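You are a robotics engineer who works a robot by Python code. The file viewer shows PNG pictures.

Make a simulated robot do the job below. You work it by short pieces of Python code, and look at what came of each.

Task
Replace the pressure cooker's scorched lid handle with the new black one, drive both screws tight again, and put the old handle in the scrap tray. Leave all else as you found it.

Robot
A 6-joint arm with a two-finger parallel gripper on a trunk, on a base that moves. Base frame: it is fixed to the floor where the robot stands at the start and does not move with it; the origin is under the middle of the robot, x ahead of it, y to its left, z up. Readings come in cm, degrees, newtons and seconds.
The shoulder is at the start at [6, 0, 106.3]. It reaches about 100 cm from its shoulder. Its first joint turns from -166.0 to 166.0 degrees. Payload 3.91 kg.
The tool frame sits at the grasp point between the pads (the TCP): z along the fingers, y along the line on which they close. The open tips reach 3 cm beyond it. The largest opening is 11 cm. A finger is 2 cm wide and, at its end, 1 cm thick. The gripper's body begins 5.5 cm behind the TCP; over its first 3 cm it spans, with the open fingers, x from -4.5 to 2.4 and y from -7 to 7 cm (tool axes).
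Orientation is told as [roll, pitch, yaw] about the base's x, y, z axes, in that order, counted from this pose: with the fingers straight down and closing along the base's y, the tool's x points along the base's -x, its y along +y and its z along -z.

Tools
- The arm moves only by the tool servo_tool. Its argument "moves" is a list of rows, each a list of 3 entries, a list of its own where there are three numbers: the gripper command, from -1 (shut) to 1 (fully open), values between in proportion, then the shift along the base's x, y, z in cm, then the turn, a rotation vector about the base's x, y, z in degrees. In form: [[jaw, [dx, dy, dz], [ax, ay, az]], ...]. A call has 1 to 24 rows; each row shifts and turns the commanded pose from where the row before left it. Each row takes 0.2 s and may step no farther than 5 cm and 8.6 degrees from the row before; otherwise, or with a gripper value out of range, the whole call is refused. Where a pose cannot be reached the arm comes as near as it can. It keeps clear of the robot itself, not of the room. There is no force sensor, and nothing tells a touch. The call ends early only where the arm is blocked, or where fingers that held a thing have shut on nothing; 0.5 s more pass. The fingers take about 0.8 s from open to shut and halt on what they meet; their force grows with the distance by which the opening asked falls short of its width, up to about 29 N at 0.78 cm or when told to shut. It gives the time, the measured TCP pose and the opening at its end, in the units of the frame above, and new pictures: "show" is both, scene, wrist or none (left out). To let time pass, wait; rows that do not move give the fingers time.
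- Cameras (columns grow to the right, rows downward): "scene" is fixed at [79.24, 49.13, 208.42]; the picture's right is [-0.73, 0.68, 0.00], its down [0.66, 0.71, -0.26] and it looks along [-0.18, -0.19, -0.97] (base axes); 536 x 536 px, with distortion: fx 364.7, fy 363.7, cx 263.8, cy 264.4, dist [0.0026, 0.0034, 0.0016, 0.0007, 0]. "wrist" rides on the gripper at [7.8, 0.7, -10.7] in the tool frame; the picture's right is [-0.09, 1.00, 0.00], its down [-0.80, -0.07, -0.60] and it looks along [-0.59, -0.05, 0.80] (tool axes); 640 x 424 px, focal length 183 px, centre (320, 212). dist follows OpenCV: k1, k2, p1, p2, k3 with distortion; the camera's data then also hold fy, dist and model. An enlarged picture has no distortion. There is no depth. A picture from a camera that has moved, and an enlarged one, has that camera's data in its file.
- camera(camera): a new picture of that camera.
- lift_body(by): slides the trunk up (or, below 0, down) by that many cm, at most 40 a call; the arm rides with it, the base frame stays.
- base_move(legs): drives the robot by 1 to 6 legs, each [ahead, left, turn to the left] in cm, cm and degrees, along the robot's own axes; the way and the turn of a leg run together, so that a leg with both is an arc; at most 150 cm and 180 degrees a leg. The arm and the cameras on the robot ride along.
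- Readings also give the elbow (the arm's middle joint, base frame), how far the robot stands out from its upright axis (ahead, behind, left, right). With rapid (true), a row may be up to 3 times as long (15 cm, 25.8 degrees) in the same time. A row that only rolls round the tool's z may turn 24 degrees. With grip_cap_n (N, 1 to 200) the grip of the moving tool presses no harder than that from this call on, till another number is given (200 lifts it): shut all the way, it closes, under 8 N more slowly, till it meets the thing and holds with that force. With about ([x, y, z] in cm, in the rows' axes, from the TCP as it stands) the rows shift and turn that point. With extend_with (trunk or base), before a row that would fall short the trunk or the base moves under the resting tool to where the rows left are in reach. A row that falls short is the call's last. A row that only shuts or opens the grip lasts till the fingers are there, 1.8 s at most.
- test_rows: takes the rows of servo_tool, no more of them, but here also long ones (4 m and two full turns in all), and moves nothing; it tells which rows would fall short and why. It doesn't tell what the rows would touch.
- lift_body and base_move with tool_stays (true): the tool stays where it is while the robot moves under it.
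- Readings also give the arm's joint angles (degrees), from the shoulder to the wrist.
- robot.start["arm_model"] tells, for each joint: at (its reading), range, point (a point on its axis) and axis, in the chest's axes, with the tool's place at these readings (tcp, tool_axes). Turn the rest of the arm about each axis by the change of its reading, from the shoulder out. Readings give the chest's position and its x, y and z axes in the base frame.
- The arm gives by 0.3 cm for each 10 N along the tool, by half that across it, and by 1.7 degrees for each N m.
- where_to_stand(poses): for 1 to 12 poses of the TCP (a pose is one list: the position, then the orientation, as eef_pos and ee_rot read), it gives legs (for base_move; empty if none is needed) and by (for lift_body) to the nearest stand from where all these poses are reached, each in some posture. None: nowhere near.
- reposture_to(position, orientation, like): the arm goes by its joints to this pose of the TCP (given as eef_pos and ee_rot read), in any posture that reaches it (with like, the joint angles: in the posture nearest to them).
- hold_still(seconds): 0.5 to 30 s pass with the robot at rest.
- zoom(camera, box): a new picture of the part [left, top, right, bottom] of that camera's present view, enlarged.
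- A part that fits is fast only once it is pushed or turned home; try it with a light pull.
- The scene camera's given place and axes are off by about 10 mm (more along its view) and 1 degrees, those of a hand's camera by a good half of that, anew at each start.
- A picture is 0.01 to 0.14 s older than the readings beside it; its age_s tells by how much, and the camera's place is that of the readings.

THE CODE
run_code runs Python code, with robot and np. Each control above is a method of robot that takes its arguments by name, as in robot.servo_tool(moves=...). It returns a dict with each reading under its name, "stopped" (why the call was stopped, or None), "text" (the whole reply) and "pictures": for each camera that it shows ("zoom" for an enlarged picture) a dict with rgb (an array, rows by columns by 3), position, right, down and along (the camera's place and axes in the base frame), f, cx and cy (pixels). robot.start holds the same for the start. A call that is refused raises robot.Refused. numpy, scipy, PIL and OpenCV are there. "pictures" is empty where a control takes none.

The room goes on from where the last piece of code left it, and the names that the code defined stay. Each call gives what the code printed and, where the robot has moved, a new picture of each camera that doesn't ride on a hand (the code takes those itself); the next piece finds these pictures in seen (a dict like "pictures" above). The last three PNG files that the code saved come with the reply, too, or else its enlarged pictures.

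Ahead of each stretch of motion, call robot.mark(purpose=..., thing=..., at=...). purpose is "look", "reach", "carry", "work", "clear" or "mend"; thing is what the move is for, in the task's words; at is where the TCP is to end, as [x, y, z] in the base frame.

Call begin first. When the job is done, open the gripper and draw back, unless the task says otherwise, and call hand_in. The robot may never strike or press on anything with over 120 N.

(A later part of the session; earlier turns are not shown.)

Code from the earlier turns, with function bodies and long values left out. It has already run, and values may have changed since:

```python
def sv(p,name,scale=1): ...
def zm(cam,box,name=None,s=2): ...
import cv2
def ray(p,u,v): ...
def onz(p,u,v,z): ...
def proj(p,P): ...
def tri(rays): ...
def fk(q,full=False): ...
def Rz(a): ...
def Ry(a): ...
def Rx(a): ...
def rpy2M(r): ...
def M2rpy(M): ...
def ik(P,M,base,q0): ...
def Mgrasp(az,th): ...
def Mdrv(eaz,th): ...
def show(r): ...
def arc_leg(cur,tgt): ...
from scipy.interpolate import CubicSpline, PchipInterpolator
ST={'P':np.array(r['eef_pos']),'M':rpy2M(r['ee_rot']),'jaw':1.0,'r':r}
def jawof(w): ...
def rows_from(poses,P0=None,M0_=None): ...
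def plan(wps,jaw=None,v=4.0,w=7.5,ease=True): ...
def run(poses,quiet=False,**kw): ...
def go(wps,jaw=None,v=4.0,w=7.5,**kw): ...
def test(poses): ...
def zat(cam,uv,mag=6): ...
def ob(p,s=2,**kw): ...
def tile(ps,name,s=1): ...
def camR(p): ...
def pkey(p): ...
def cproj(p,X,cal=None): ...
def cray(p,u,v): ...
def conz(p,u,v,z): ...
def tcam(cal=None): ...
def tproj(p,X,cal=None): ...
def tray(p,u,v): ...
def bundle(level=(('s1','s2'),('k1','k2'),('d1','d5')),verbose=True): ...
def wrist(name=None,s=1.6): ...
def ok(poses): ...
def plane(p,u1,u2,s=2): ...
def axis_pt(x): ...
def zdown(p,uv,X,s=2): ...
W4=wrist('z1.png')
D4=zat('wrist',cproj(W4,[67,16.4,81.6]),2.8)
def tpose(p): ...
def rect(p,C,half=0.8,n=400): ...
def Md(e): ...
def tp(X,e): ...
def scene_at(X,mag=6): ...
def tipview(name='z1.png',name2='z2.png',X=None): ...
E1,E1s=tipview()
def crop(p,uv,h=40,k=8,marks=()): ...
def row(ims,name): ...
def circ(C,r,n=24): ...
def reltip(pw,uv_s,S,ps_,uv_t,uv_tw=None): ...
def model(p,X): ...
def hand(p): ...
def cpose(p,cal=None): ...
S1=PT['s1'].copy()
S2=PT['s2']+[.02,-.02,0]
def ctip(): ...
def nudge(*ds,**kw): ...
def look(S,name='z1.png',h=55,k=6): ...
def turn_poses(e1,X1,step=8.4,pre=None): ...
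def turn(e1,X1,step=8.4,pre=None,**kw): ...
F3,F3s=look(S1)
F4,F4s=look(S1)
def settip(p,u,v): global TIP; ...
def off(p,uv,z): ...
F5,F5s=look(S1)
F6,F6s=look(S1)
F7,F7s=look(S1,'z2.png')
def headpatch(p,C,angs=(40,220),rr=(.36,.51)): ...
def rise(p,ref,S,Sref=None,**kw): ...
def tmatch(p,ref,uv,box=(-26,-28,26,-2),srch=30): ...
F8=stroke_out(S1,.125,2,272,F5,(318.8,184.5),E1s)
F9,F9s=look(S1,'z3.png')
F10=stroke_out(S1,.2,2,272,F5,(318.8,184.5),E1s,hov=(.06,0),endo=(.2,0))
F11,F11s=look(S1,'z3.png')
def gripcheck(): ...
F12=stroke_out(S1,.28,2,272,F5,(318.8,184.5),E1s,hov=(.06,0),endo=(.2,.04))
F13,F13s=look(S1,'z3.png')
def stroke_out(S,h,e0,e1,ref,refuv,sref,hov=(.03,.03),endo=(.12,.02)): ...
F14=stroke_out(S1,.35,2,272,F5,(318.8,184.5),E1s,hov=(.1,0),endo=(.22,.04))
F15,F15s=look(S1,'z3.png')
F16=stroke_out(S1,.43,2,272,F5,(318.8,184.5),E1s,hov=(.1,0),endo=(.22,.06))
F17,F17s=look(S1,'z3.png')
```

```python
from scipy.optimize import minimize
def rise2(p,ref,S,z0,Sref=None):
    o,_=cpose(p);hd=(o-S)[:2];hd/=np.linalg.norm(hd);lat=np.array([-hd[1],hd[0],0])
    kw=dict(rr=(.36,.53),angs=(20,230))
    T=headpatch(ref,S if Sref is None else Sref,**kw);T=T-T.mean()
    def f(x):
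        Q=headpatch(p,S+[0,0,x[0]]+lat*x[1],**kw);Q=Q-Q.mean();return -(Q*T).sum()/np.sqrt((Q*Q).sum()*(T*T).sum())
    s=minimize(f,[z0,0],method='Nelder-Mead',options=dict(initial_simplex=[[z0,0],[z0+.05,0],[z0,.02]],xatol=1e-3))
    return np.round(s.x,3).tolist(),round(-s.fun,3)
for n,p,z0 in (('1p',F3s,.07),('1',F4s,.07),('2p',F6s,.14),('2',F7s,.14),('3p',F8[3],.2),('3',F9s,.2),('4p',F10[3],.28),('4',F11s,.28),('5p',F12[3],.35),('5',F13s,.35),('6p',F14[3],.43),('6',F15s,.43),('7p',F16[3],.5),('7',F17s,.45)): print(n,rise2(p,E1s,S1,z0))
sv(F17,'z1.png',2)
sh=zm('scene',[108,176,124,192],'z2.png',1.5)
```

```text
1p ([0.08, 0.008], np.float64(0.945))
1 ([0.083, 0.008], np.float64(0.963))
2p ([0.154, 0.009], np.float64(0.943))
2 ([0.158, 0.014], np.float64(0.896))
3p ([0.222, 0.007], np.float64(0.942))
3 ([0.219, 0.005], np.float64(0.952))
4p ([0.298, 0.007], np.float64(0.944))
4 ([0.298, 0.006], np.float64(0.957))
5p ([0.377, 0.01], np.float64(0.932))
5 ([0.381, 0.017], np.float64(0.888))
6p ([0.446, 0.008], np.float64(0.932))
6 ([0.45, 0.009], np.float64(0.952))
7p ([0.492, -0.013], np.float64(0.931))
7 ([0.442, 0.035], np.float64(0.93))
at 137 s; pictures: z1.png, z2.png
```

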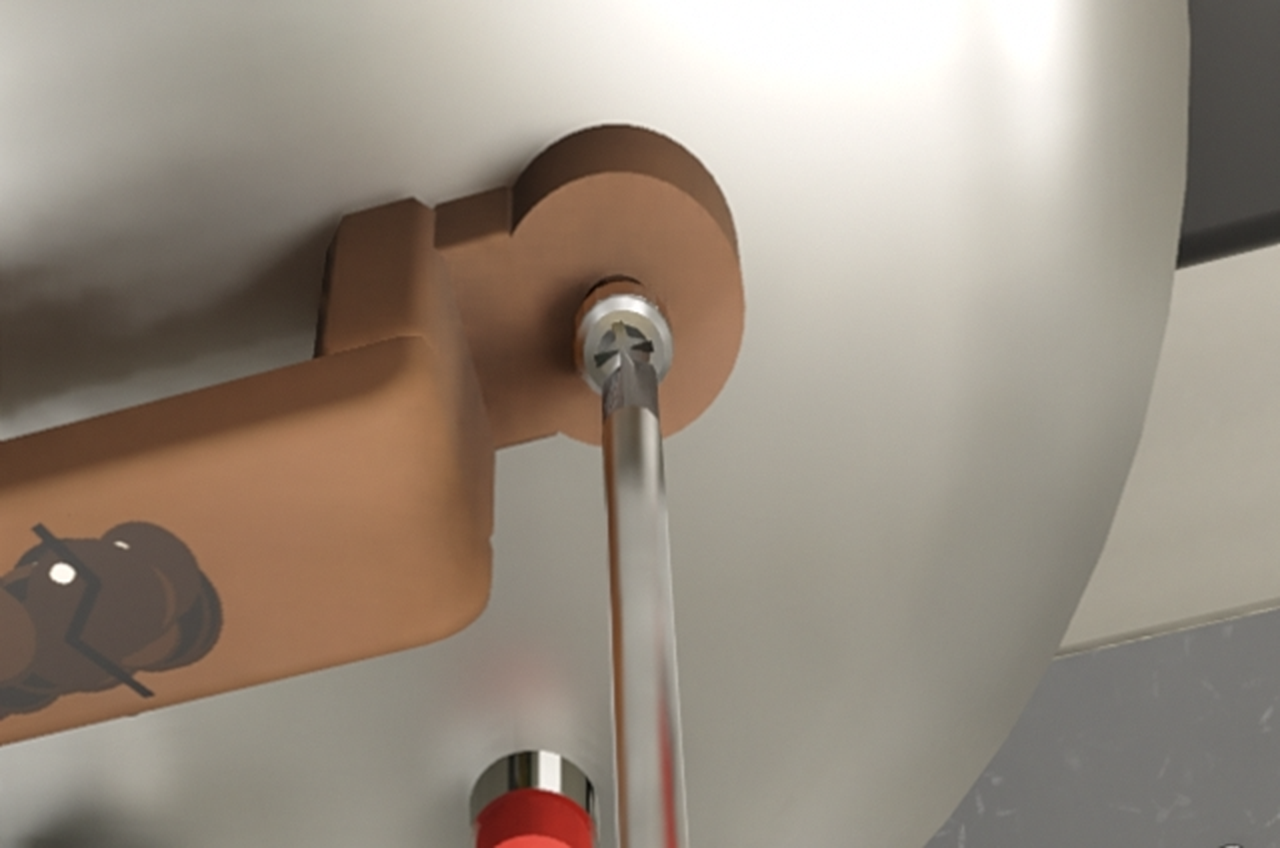

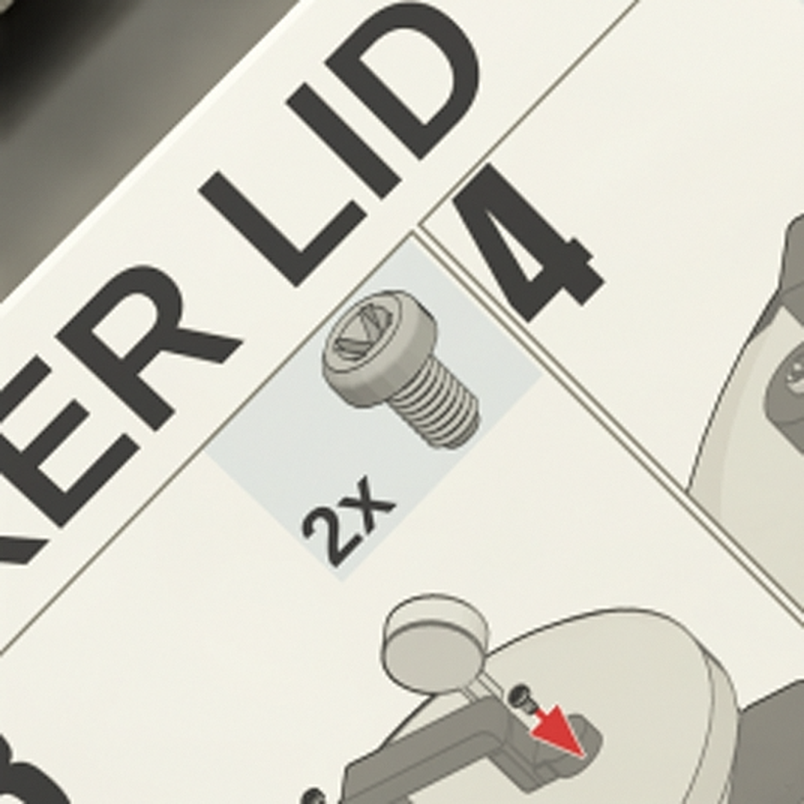

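```python
settip(F17,314.7,181.0)
def hop(X1,e1,ztop):
    e0=ST['e'];X0=ctip();n=max(int(np.ceil(abs(e1-e0)/8.4))+1,10)
    wt=np.ones(n);wt[0]=wt[-1]=.5;s=np.cumsum(wt)/wt.sum()
    f=PchipInterpolator([0,.18,.3,.7,.82,1],[X0,[X0[0],X0[1],ztop-1],np.r_[X0[:2]*.88+X1[:2]*.12,ztop],np.r_[X0[:2]*.12+X1[:2]*.88,ztop],[X1[0],X1[1],ztop-1],X1])
    r=run(ok([(*tp(f(min(x,1)),e0+(e1-e0)*x),ST['jaw']) for x in s]));ST['e']=e1
robot.mark(purpose='carry',thing='screwdriver to the second screw',at=[float(x) for x in tp(S2+[.1,0,.7],-4)[0]])
hop(S2+[.1,0,.7],-4,105.3)
H0,H0s=look(S2);sv(H0,'z2.png',2)
```

```text
TIP [ 5.26 -0.1  17.21]
every row is in reach
t 140.3 pos [108.17, 10.43, 123.0] dp [-0.15  0.07 -0.29] dr [ 0.19 -0.48 -0.05] w 3.29 q [-11.7, 18.3, 0.0, 81.4, 8.0, 64.4, -25.1] chest 112.0
t 144.1 pos [114.47, 11.05, 118.99] dp [-0.14 -0.11 -0.23] dr [-0.19  0.01 -0.04] w 3.29 q [-26.8, 33.0, 0.0, 71.2, -13.3, 87.1, 132.5] chest 112.0
hand-cmd [-0.09 -0.12 -0.24] [-0.24  0.04 -0.1 ] tip est - S [ 0.   -0.2   0.46] tip cmd - S [0.1 0.  0.7]
crop origin 261 135 k 6
crop origin 211 215 k 6
at 144 s; pictures: scene, z1.png, z2.png
```

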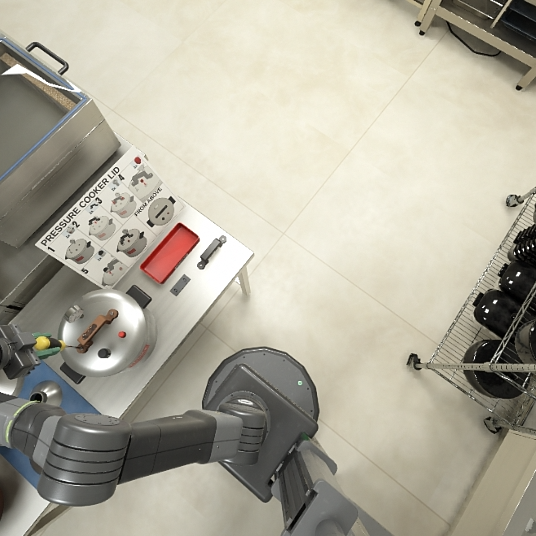

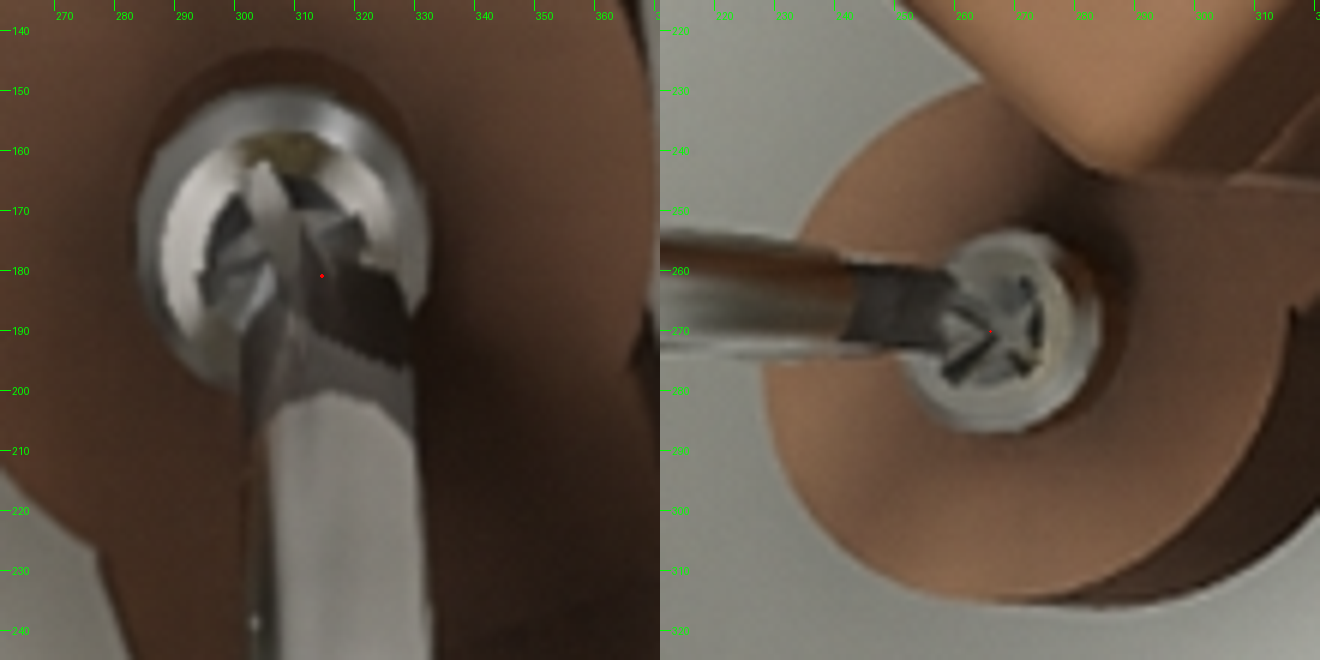

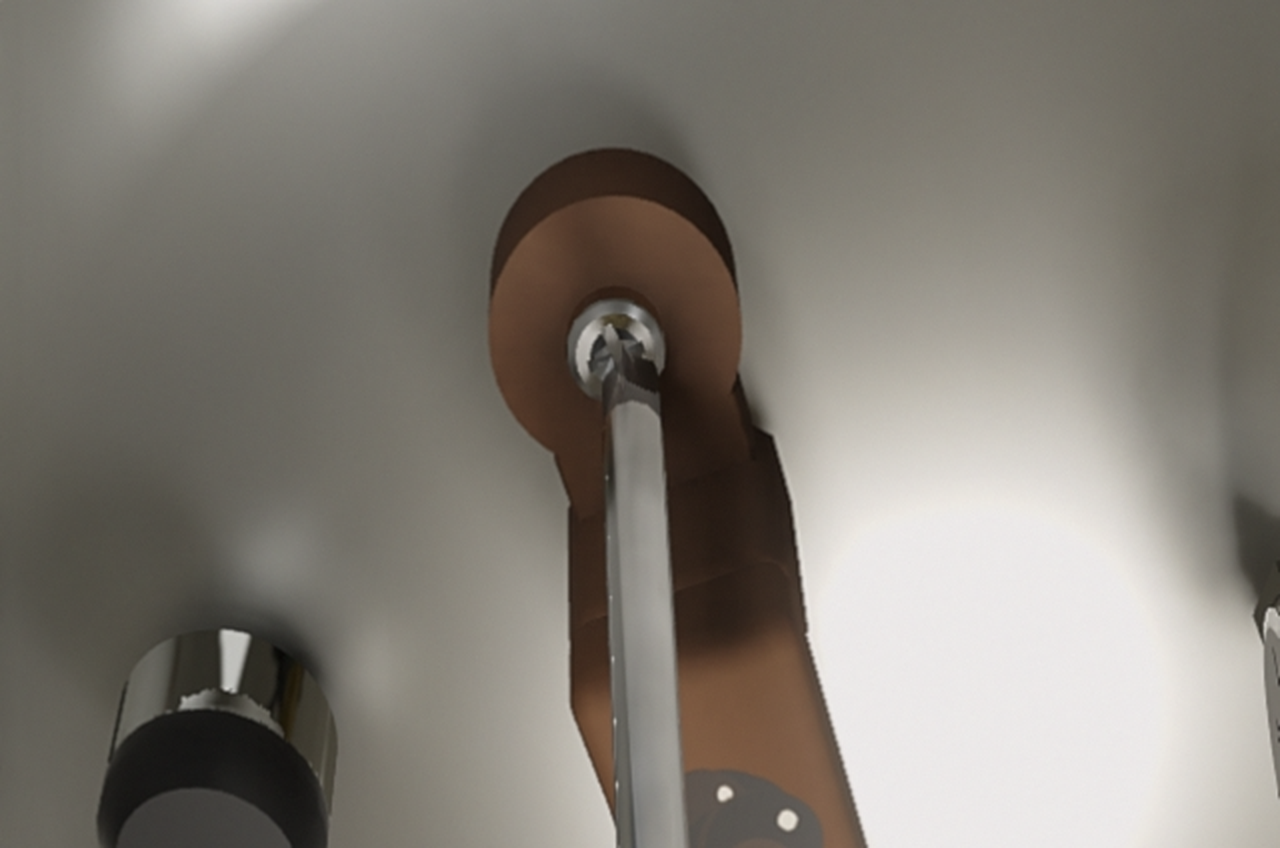

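```python
settip(H0,314.5,179.0)
HUV=(308.2,178.3)
d=off(H0,HUV,S2[2])
robot.mark(purpose='work',thing='second screw: unscrew',at=[float(x) for x in tp(S2,266)[0]])
turn(266,S2+[.15,.08,-.4],pre=[[-d[0],-d[1],-.35],[0,0,-.4],[0,0,-.3],[0,0,-.17]])
H1,H1s=look(S2,'z1.png');print(rise2(H1s,H0s,S2,.07))
nudge([0,0,.5],[0,0,.6])
H2,H2s=look(S2,'z2.png');print(rise2(H2s,H0s,S2,.07))
```

```text
TIP [ 5.3  -0.1  17.21]
tip - target [ 0.15 -0.16  0.45] target [114.27  11.22 100.53]
every row is in reach
t 148.3 pos [114.29, 11.55, 118.32] dp [-0.2   0.04  0.26] dr [-0.92 -0.63 -0.07] w 3.29 q [-22.7, 21.0, 0.0, 88.1, -3.0, 52.6, 9.2] chest 112.06
t 152.4 pos [114.38, 11.35, 118.49] dp [-0.06  0.09  0.35] dr [-0.49  0.13 -0.07] w 3.29 q [-17.9, 35.6, 0.0, 64.0, 8.8, 94.9, -148.9] chest 112.07
hand-cmd [-0.14  0.12  0.32] [-0.5   0.12 -0.07] tip est - S [-0.03  0.04 -0.08] tip cmd - S [ 0.15  0.08 -0.4 ]
crop origin 261 135 k 6
crop origin 211 215 k 6
([0.093, -0.01], np.float64(0.911))
t 153.1 pos [114.39, 11.33, 118.77] dp [-0.05  0.07 -0.47] dr [0.13 0.37 0.02] w 3.29 q [-18.0, 35.4, 0.0, 63.6, 8.7, 96.0, -148.7] chest 111.98
hand-cmd [-0.08  0.13 -0.4 ] [0.14 0.44 0.03] tip est - S [-0.07  0.26  0.3 ] tip cmd - S [0.15 0.08 0.7 ]
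crop origin 261 135 k 6
crop origin 211 215 k 6
([0.048, -0.015], np.float64(0.826))
at 153 s; pictures: scene, z1.png, z2.png
```

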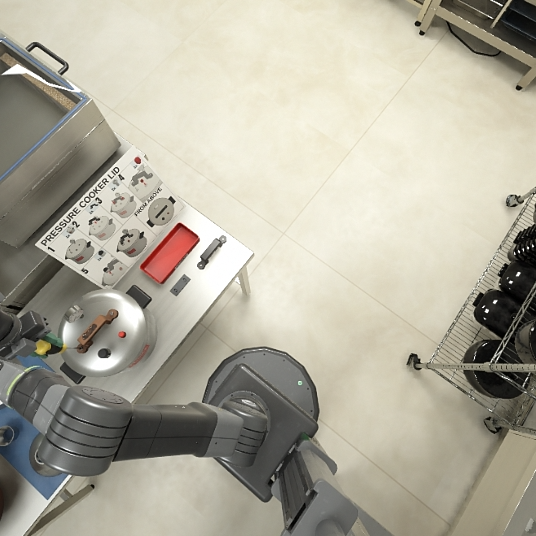

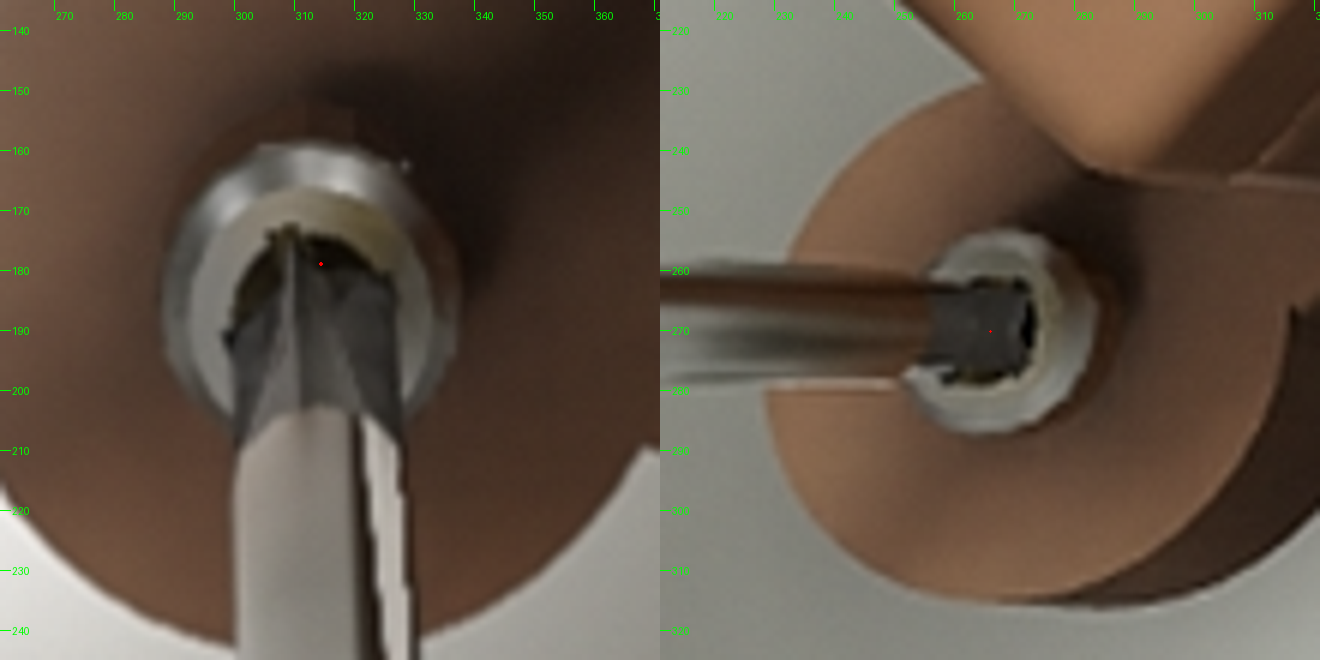

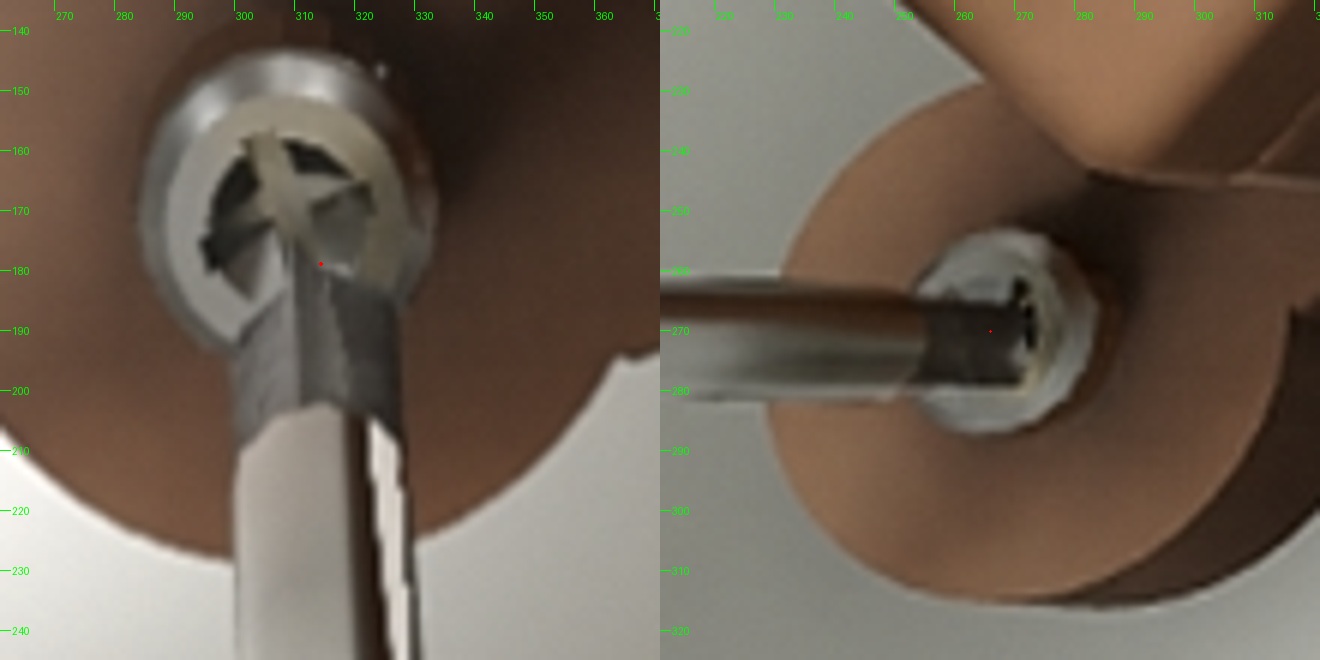

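```python
settip(H2,313.3,180.0)
def zbias(p): return hand(p)[0][2]-p['Pc'][2]
ZB=[zbias(H2)]
def cycle(S,h,e0,e1,ref,refuv,sref,hov,endo,dh=.075,press=.3,lift=1.05):
    turn(e0,S+[hov[0],hov[1],h+.45-ZB[-1]],quiet=True)
    p,s=look(S,'z1.png');uv,sc=tmatch(p,ref,refuv);print('screw px',uv,sc)
    d=off(p,uv,S[2]+h);ZB.append(zbias(p))
    if sc<.75 or np.linalg.norm(d[:2])>.4: raise RuntimeError('check')
    dz=-d[2]-.12-press;z1=ctip()[2]+dz+dh
    turn(e1,np.r_[S[:2]+endo,z1],pre=[[-d[0]*.9,-d[1]*.9,dz*.3],[0,0,dz*.4],[0,0,dz*.3]],quiet=True)
    p2,s2=look(S,'z2.png');r2=rise2(s2,sref,S,h+dh);print('RISE',r2)
    nudge([0,0,lift*.45],[0,0,lift*.55],quiet=True)
    p3,s3=look(S,'z3.png');ZB.append(zbias(p3));print('free',rise2(s3,sref,S,h+dh),'ZB',np.round(ZB[-2:],2))
    return dict(p=p,s=s,p2=p2,s2=s2,p3=p3,s3=s3,h=r2[0][0])
C_=[]
for i in (1,2):
    C_.append(cycle(S2,.075*i,-4,266,H0,HUV,H0s,(.03,.1),(.18,.0)))
    if abs(C_[-1]['h']-.075*(i+1))>.05: break
```

```text
TIP [ 5.28 -0.12 17.21]
every row is in reach
hand-cmd [-0.15  0.02 -0.35] [-0.24  0.15 -0.09] tip est - S [-0.16  0.04  0.58] tip cmd - S [0.03 0.1  0.92]
crop origin 261 135 k 6
crop origin 211 215 k 6
screw px [314.7  169.55] 0.7367628812789917
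tip - target [0.01 0.04 0.5 ] target [114.22  11.27 100.61]
Traceback (most recent call last):
  File "code38", line 18, in <module>
    C_.append(cycle(S2,.075*i,-4,266,H0,HUV,H0s,(.03,.1),(.18,.0)))
              ~~~~~^^^^^^^^^^^^^^^^^^^^^^^^^^^^^^^^^^^^^^^^^^^^^^^
  File "code38", line 9, in cycle
    if sc<.75 or np.linalg.norm(d[:2])>.4: raise RuntimeError('check')
                                           ^^^^^^^^^^^^^^^^^^^^^^^^^^^
RuntimeError: check
at 161 s; pictures: scene, z1.png
```

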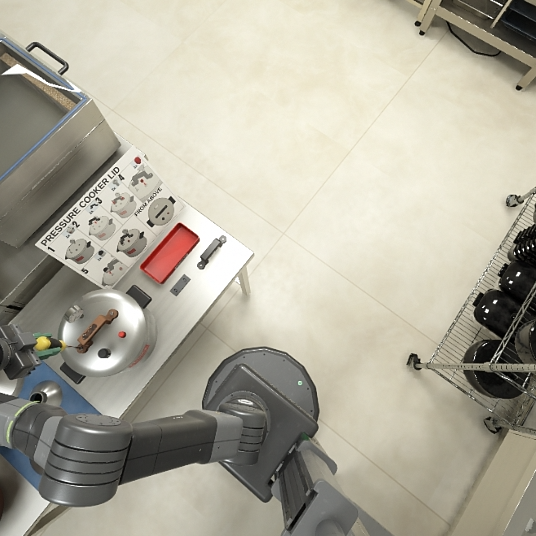

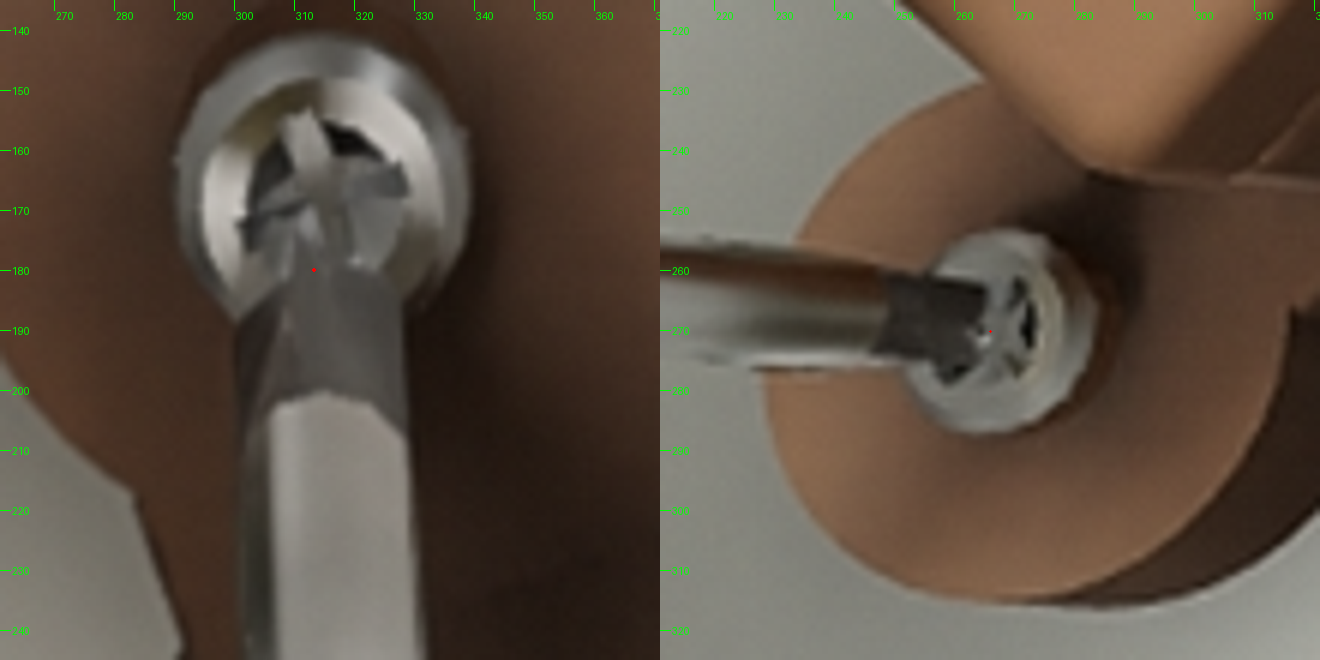

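```python
H3,H3s=look(S2);HUV=(314.7,169.6);settip(H3,313.6,179.0)
def cycle(S,h,e0,e1,ref,refuv,sref,hov,endo,dh=.075,press=.3,lift=1.05):
    if ST['e']!=e0: turn(e0,S+[hov[0],hov[1],h+.45-ZB[-1]],quiet=True)
    p,s=look(S,'z1.png');uv,sc=tmatch(p,ref,refuv);print('screw px',uv,sc)
    d=off(p,uv,S[2]+h);ZB.append(zbias(p))
    if sc<.65 or np.linalg.norm(d[:2])>.4: raise RuntimeError('check')
    dz=-d[2]-.12-press;z1=ctip()[2]+dz+dh
    turn(e1,np.r_[S[:2]+endo,z1],pre=[[-d[0]*.9,-d[1]*.9,dz*.3],[0,0,dz*.4],[0,0,dz*.3]],quiet=True)
    p2,s2=look(S,'z2.png');r2=rise2(s2,sref,S,h+dh);print('RISE',r2)
    out=dict(p=p,s=s,p2=p2,s2=s2,h=r2[0][0])
    if lift:
        nudge([0,0,lift*.45],[0,0,lift*.55],quiet=True)
        p3,s3=look(S,'z3.png');ZB.append(zbias(p3));print('free',rise2(s3,sref,S,h+dh),'ZB',np.round(ZB[-2:],2));out.update(p3=p3,s3=s3)
    return out
for i in (1,2):
    C_.append(cycle(S2,.075*i,-4,266,H3,HUV,H0s,(.03,.08),(.18,.0)))
    if abs(C_[-1]['h']-.075*(i+1))>.05: break
```

```text
hand-cmd [-0.15  0.02 -0.35] [-0.24  0.15 -0.09] tip est - S [-0.16  0.04  0.58] tip cmd - S [0.03 0.1  0.92]
crop origin 261 135 k 6
crop origin 211 215 k 6
TIP [ 5.3  -0.12 17.21]
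hand-cmd [-0.15  0.02 -0.35] [-0.24  0.15 -0.09] tip est - S [-0.15  0.04  0.57] tip cmd - S [0.05 0.09 0.92]
crop origin 261 135 k 6
crop origin 211 215 k 6
screw px [314.7 169.6] 0.99964439868927
tip - target [0.02 0.03 0.49] target [114.22  11.27 100.61]
every row is in reach
hand-cmd [-0.19  0.04 -0.02] [ 0.13  0.26 -0.23] tip est - S [-0.09  0.08  0.06] tip cmd - S [0.18 0.   0.08]
crop origin 261 135 k 6
crop origin 211 215 k 6
RISE ([0.165, -0.004], np.float64(0.885))
hand-cmd [-0.11  0.1  -0.41] [ 0.39  0.4  -0.14] tip est - S [-0.06  0.22  0.72] tip cmd - S [0.18 0.   1.13]
crop origin 261 135 k 6
crop origin 211 215 k 6
free ([0.151, -0.002], np.float64(0.936)) ZB [-0.35 -0.41]
every row is in reach
hand-cmd [-0.19  0.05 -0.23] [-0.05  0.19  0.21] tip est - S [-0.22  0.11  0.78] tip cmd - S [0.03 0.08 1.01]
crop origin 261 135 k 6
crop origin 211 215 k 6
screw px [316.45 158.1 ] 0.8828099966049194
tip - target [-0.14  0.1   0.63] target [114.31  11.28 100.68]
every row is in reach
hand-cmd [-0.07 -0.05  0.13] [ 0.18  0.11 -0.26] tip est - S [0.08 0.01 0.16] tip cmd - S [0.18 0.   0.03]
crop origin 261 135 k 6
crop origin 211 215 k 6
RISE ([0.246, -0.001], np.float64(0.888))
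hand-cmd [-0.07  0.26 -0.3 ] [ 0.21  0.35 -0.23] tip est - S [0.   0.33 0.78] tip cmd - S [0.18 0.   1.08]
crop origin 261 135 k 6
crop origin 211 215 k 6
free ([0.229, -0.002], np.float64(0.937)) ZB [-0.23 -0.3 ]
at 187 s; pictures: scene, z1.png, z2.png, z3.png
```

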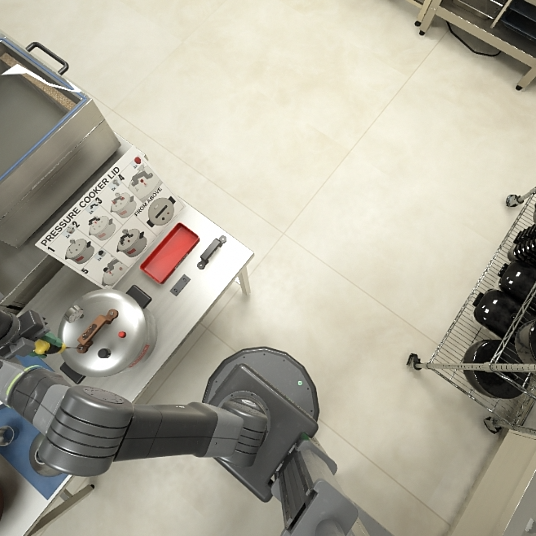

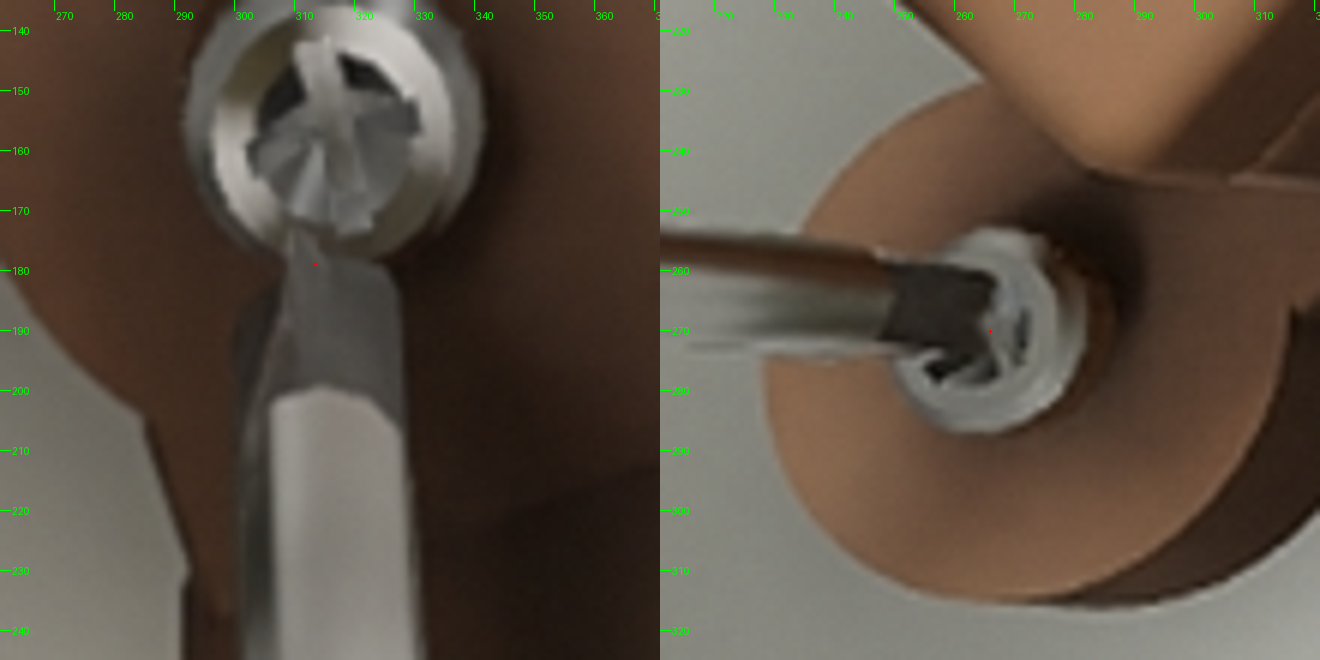

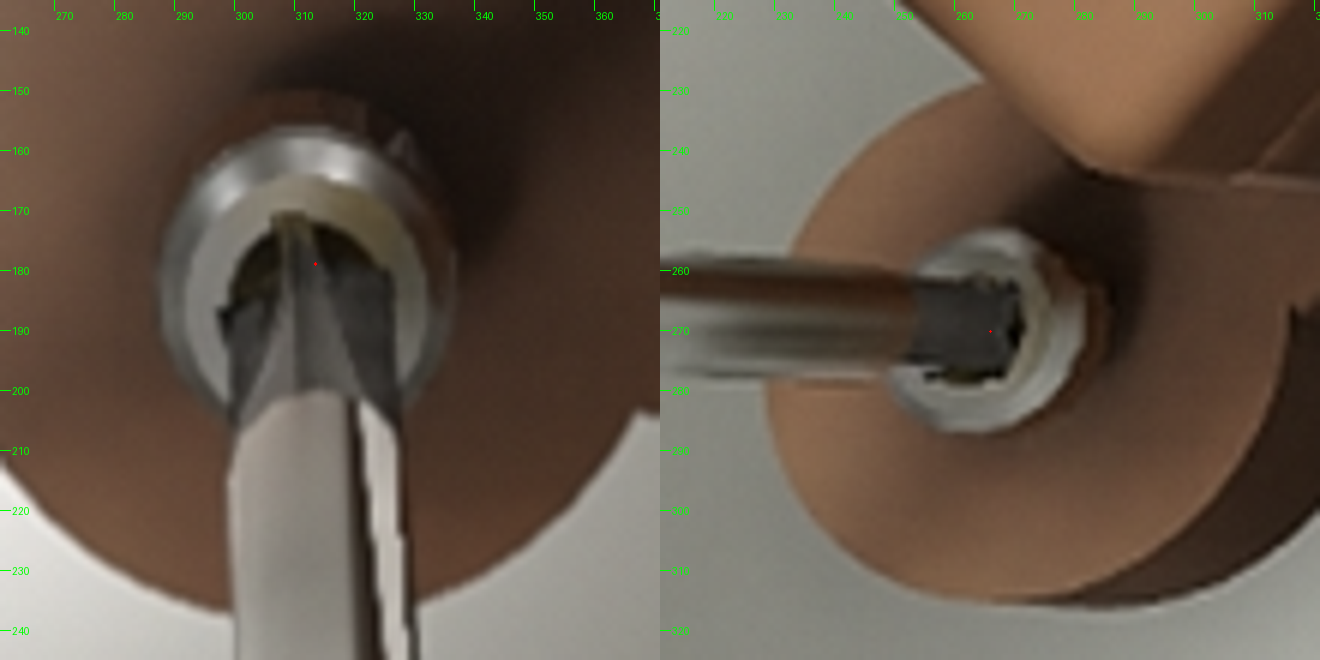

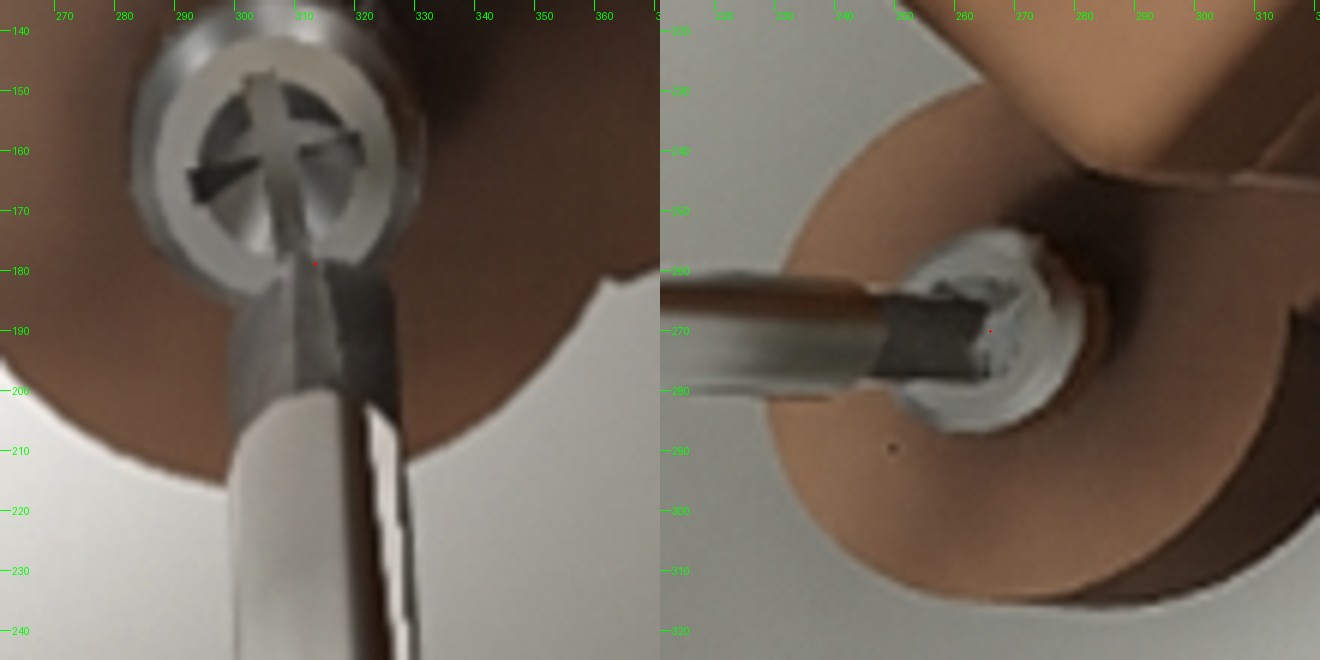

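```python
settip(H3,313.0,178.0)
for i in (3,4,5):
    C_.append(cycle(S2,.075*i,-4,266,H3,HUV,H0s,(.08,.03),(.22,-.03)))
    if abs(C_[-1]['h']-.075*(i+1))>.05: break
```

```text
TIP [ 5.32 -0.13 17.21]
every row is in reach
hand-cmd [-0.12  0.06 -0.22] [-0.45  0.22 -0.18] tip est - S [-0.1  -0.05  0.75] tip cmd - S [0.08 0.03 0.98]
crop origin 261 135 k 6
crop origin 211 215 k 6
screw px [309.45 167.6 ] 0.8350784182548523
tip - target [ 0.   -0.07  0.53] target [114.28  11.28 100.76]
every row is in reach
hand-cmd [-0.14  0.14 -0.02] [-0.04  0.2  -0.28] tip est - S [0.02 0.09 0.08] tip cmd - S [ 0.22 -0.03  0.1 ]
crop origin 261 135 k 6
crop origin 211 215 k 6
RISE ([0.304, -0.009], np.float64(0.915))
hand-cmd [-0.16  0.18 -0.26] [ 0.31  0.76 -0.21] tip est - S [-0.17  0.25  0.89] tip cmd - S [ 0.22 -0.03  1.15]
crop origin 261 135 k 6
crop origin 211 215 k 6
free ([0.29, -0.009], np.float64(0.939)) ZB [-0.22 -0.26]
every row is in reach
hand-cmd [ 0.06  0.09 -0.24] [-0.07  0.26  0.29] tip est - S [0.06 0.1  0.78] tip cmd - S [0.08 0.03 1.01]
crop origin 261 135 k 6
crop origin 211 215 k 6
screw px [315.7  169.35] 0.928453803062439
tip - target [0.04 0.06 0.48] target [114.41  11.3  100.83]
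every row is in reach
hand-cmd [-0.15  0.01  0.08] [ 0.26  0.24 -0.13] tip est - S [-0.01  0.06  0.27] tip cmd - S [ 0.22 -0.03  0.19]
crop origin 261 135 k 6
crop origin 211 215 k 6
RISE ([0.361, -0.012], np.float64(0.917))
hand-cmd [-0.2   0.07 -0.27] [ 0.21  0.78 -0.21] tip est - S [-0.22  0.1   0.97] tip cmd - S [ 0.22 -0.03  1.24]
crop origin 261 135 k 6
crop origin 211 215 k 6
free ([0.375, 0.01], np.float64(0.929)) ZB [-0.24 -0.27]
every row is in reach
hand-cmd [-0.08 -0.02 -0.11] [-0.25 -0.05 -0.03] tip est - S [ 0.01 -0.07  0.99] tip cmd - S [0.08 0.03 1.1 ]
crop origin 261 135 k 6
crop origin 211 215 k 6
screw px [310.45 167.85] 0.8518991470336914
tip - target [ 0.04 -0.05  0.61] target [114.36  11.25 100.91]
every row is in reach
hand-cmd [-0.08 -0.03  0.26] [ 0.02  0.46 -0.3 ] tip est - S [-0.01 -0.05  0.4 ] tip cmd - S [ 0.22 -0.03  0.14]
crop origin 261 135 k 6
crop origin 211 215 k 6
RISE ([0.424, -0.015], np.float64(0.903))
hand-cmd [-0.15  0.25 -0.23] [ 0.45  0.75 -0.16] tip est - S [-0.16  0.36  0.96] tip cmd - S [ 0.22 -0.03  1.19]
crop origin 261 135 k 6
crop origin 211 215 k 6
free ([0.404, -0.021], np.float64(0.868)) ZB [-0.11 -0.23]
at 237 s; pictures: scene, z1.png, z2.png, z3.png
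```

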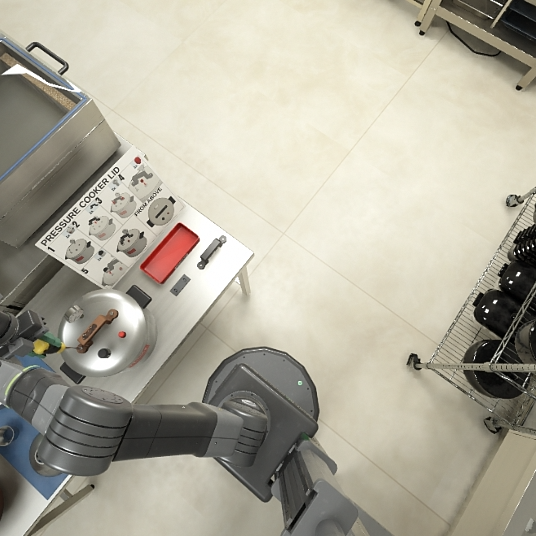

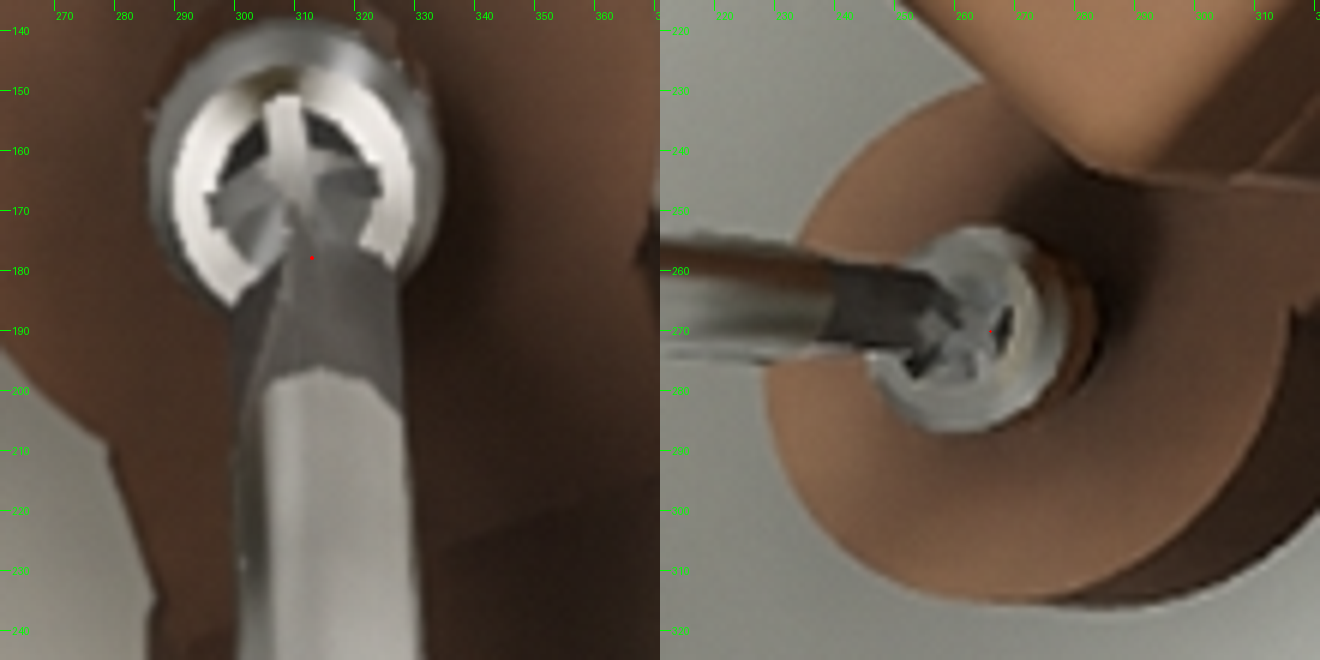

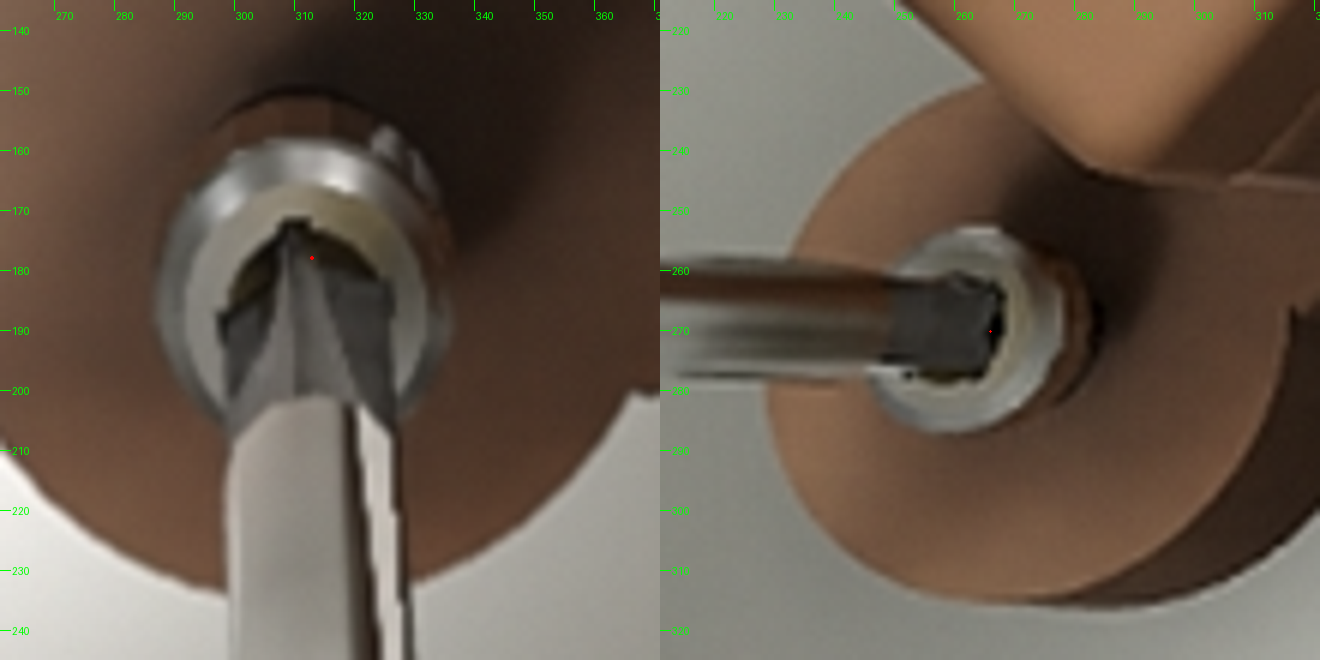

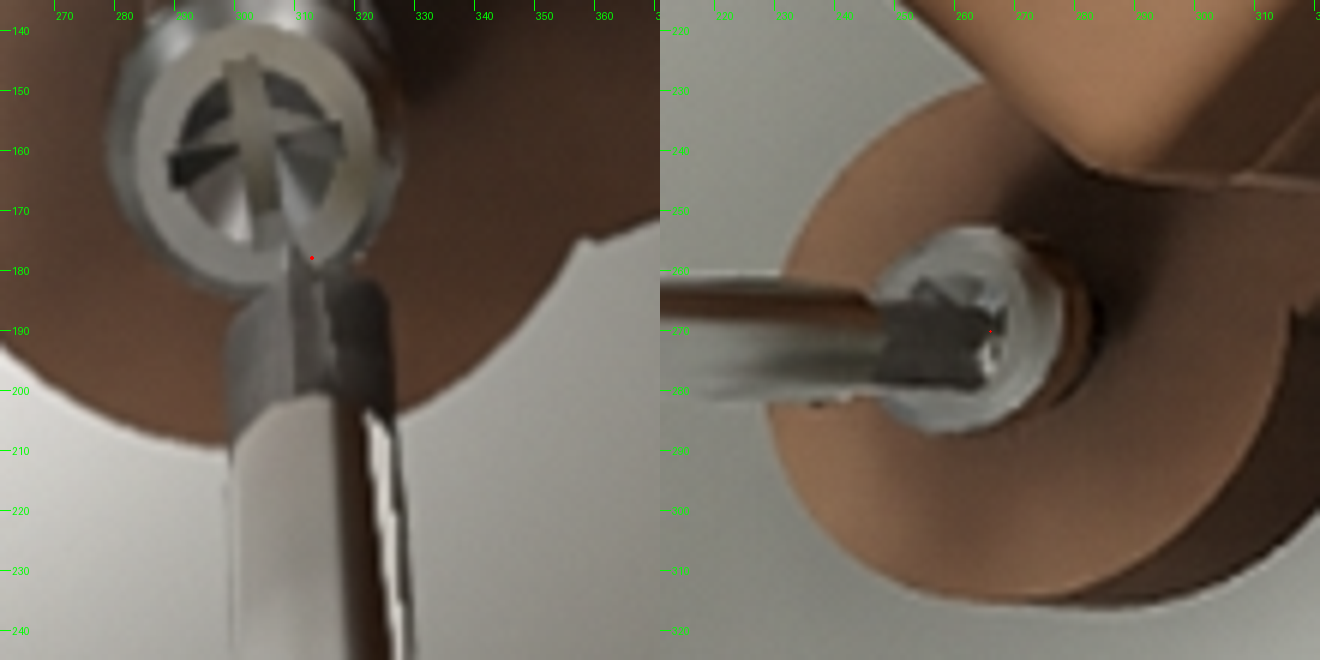

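```python
settip(H3,312.6,178.5)
C_.append(cycle(S2,.44,-4,266,H3,HUV,H0s,(.06,.05),(.28,-.1),dh=.05))
```

```text
TIP [ 5.31 -0.14 17.21]
every row is in reach
hand-cmd [-0.06 -0.   -0.13] [-0.18  0.23 -0.23] tip est - S [-0.07 -0.01  0.99] tip cmd - S [0.06 0.05 1.12]
crop origin 261 135 k 6
crop origin 211 215 k 6
screw px [312.2  169.35] 0.9008026123046875
tip - target [ 0.05 -0.01  0.55] target [114.28  11.26 100.97]
every row is in reach
hand-cmd [-0.23 -0.06  0.17] [ 0.17  0.27 -0.22] tip est - S [-0.03 -0.1   0.37] tip cmd - S [ 0.28 -0.1   0.2 ]
crop origin 261 135 k 6
crop origin 211 215 k 6
RISE ([0.547, 0.008], np.float64(0.91))
hand-cmd [-0.13  0.11 -0.21] [ 0.29  0.45 -0.21] tip est - S [0.01 0.1  1.04] tip cmd - S [ 0.28 -0.1   1.25]
crop origin 261 135 k 6
crop origin 211 215 k 6
free ([0.409, 0.007], np.float64(0.967)) ZB [-0.13 -0.21]
at 253 s; pictures: scene, z1.png, z2.png, z3.png
```

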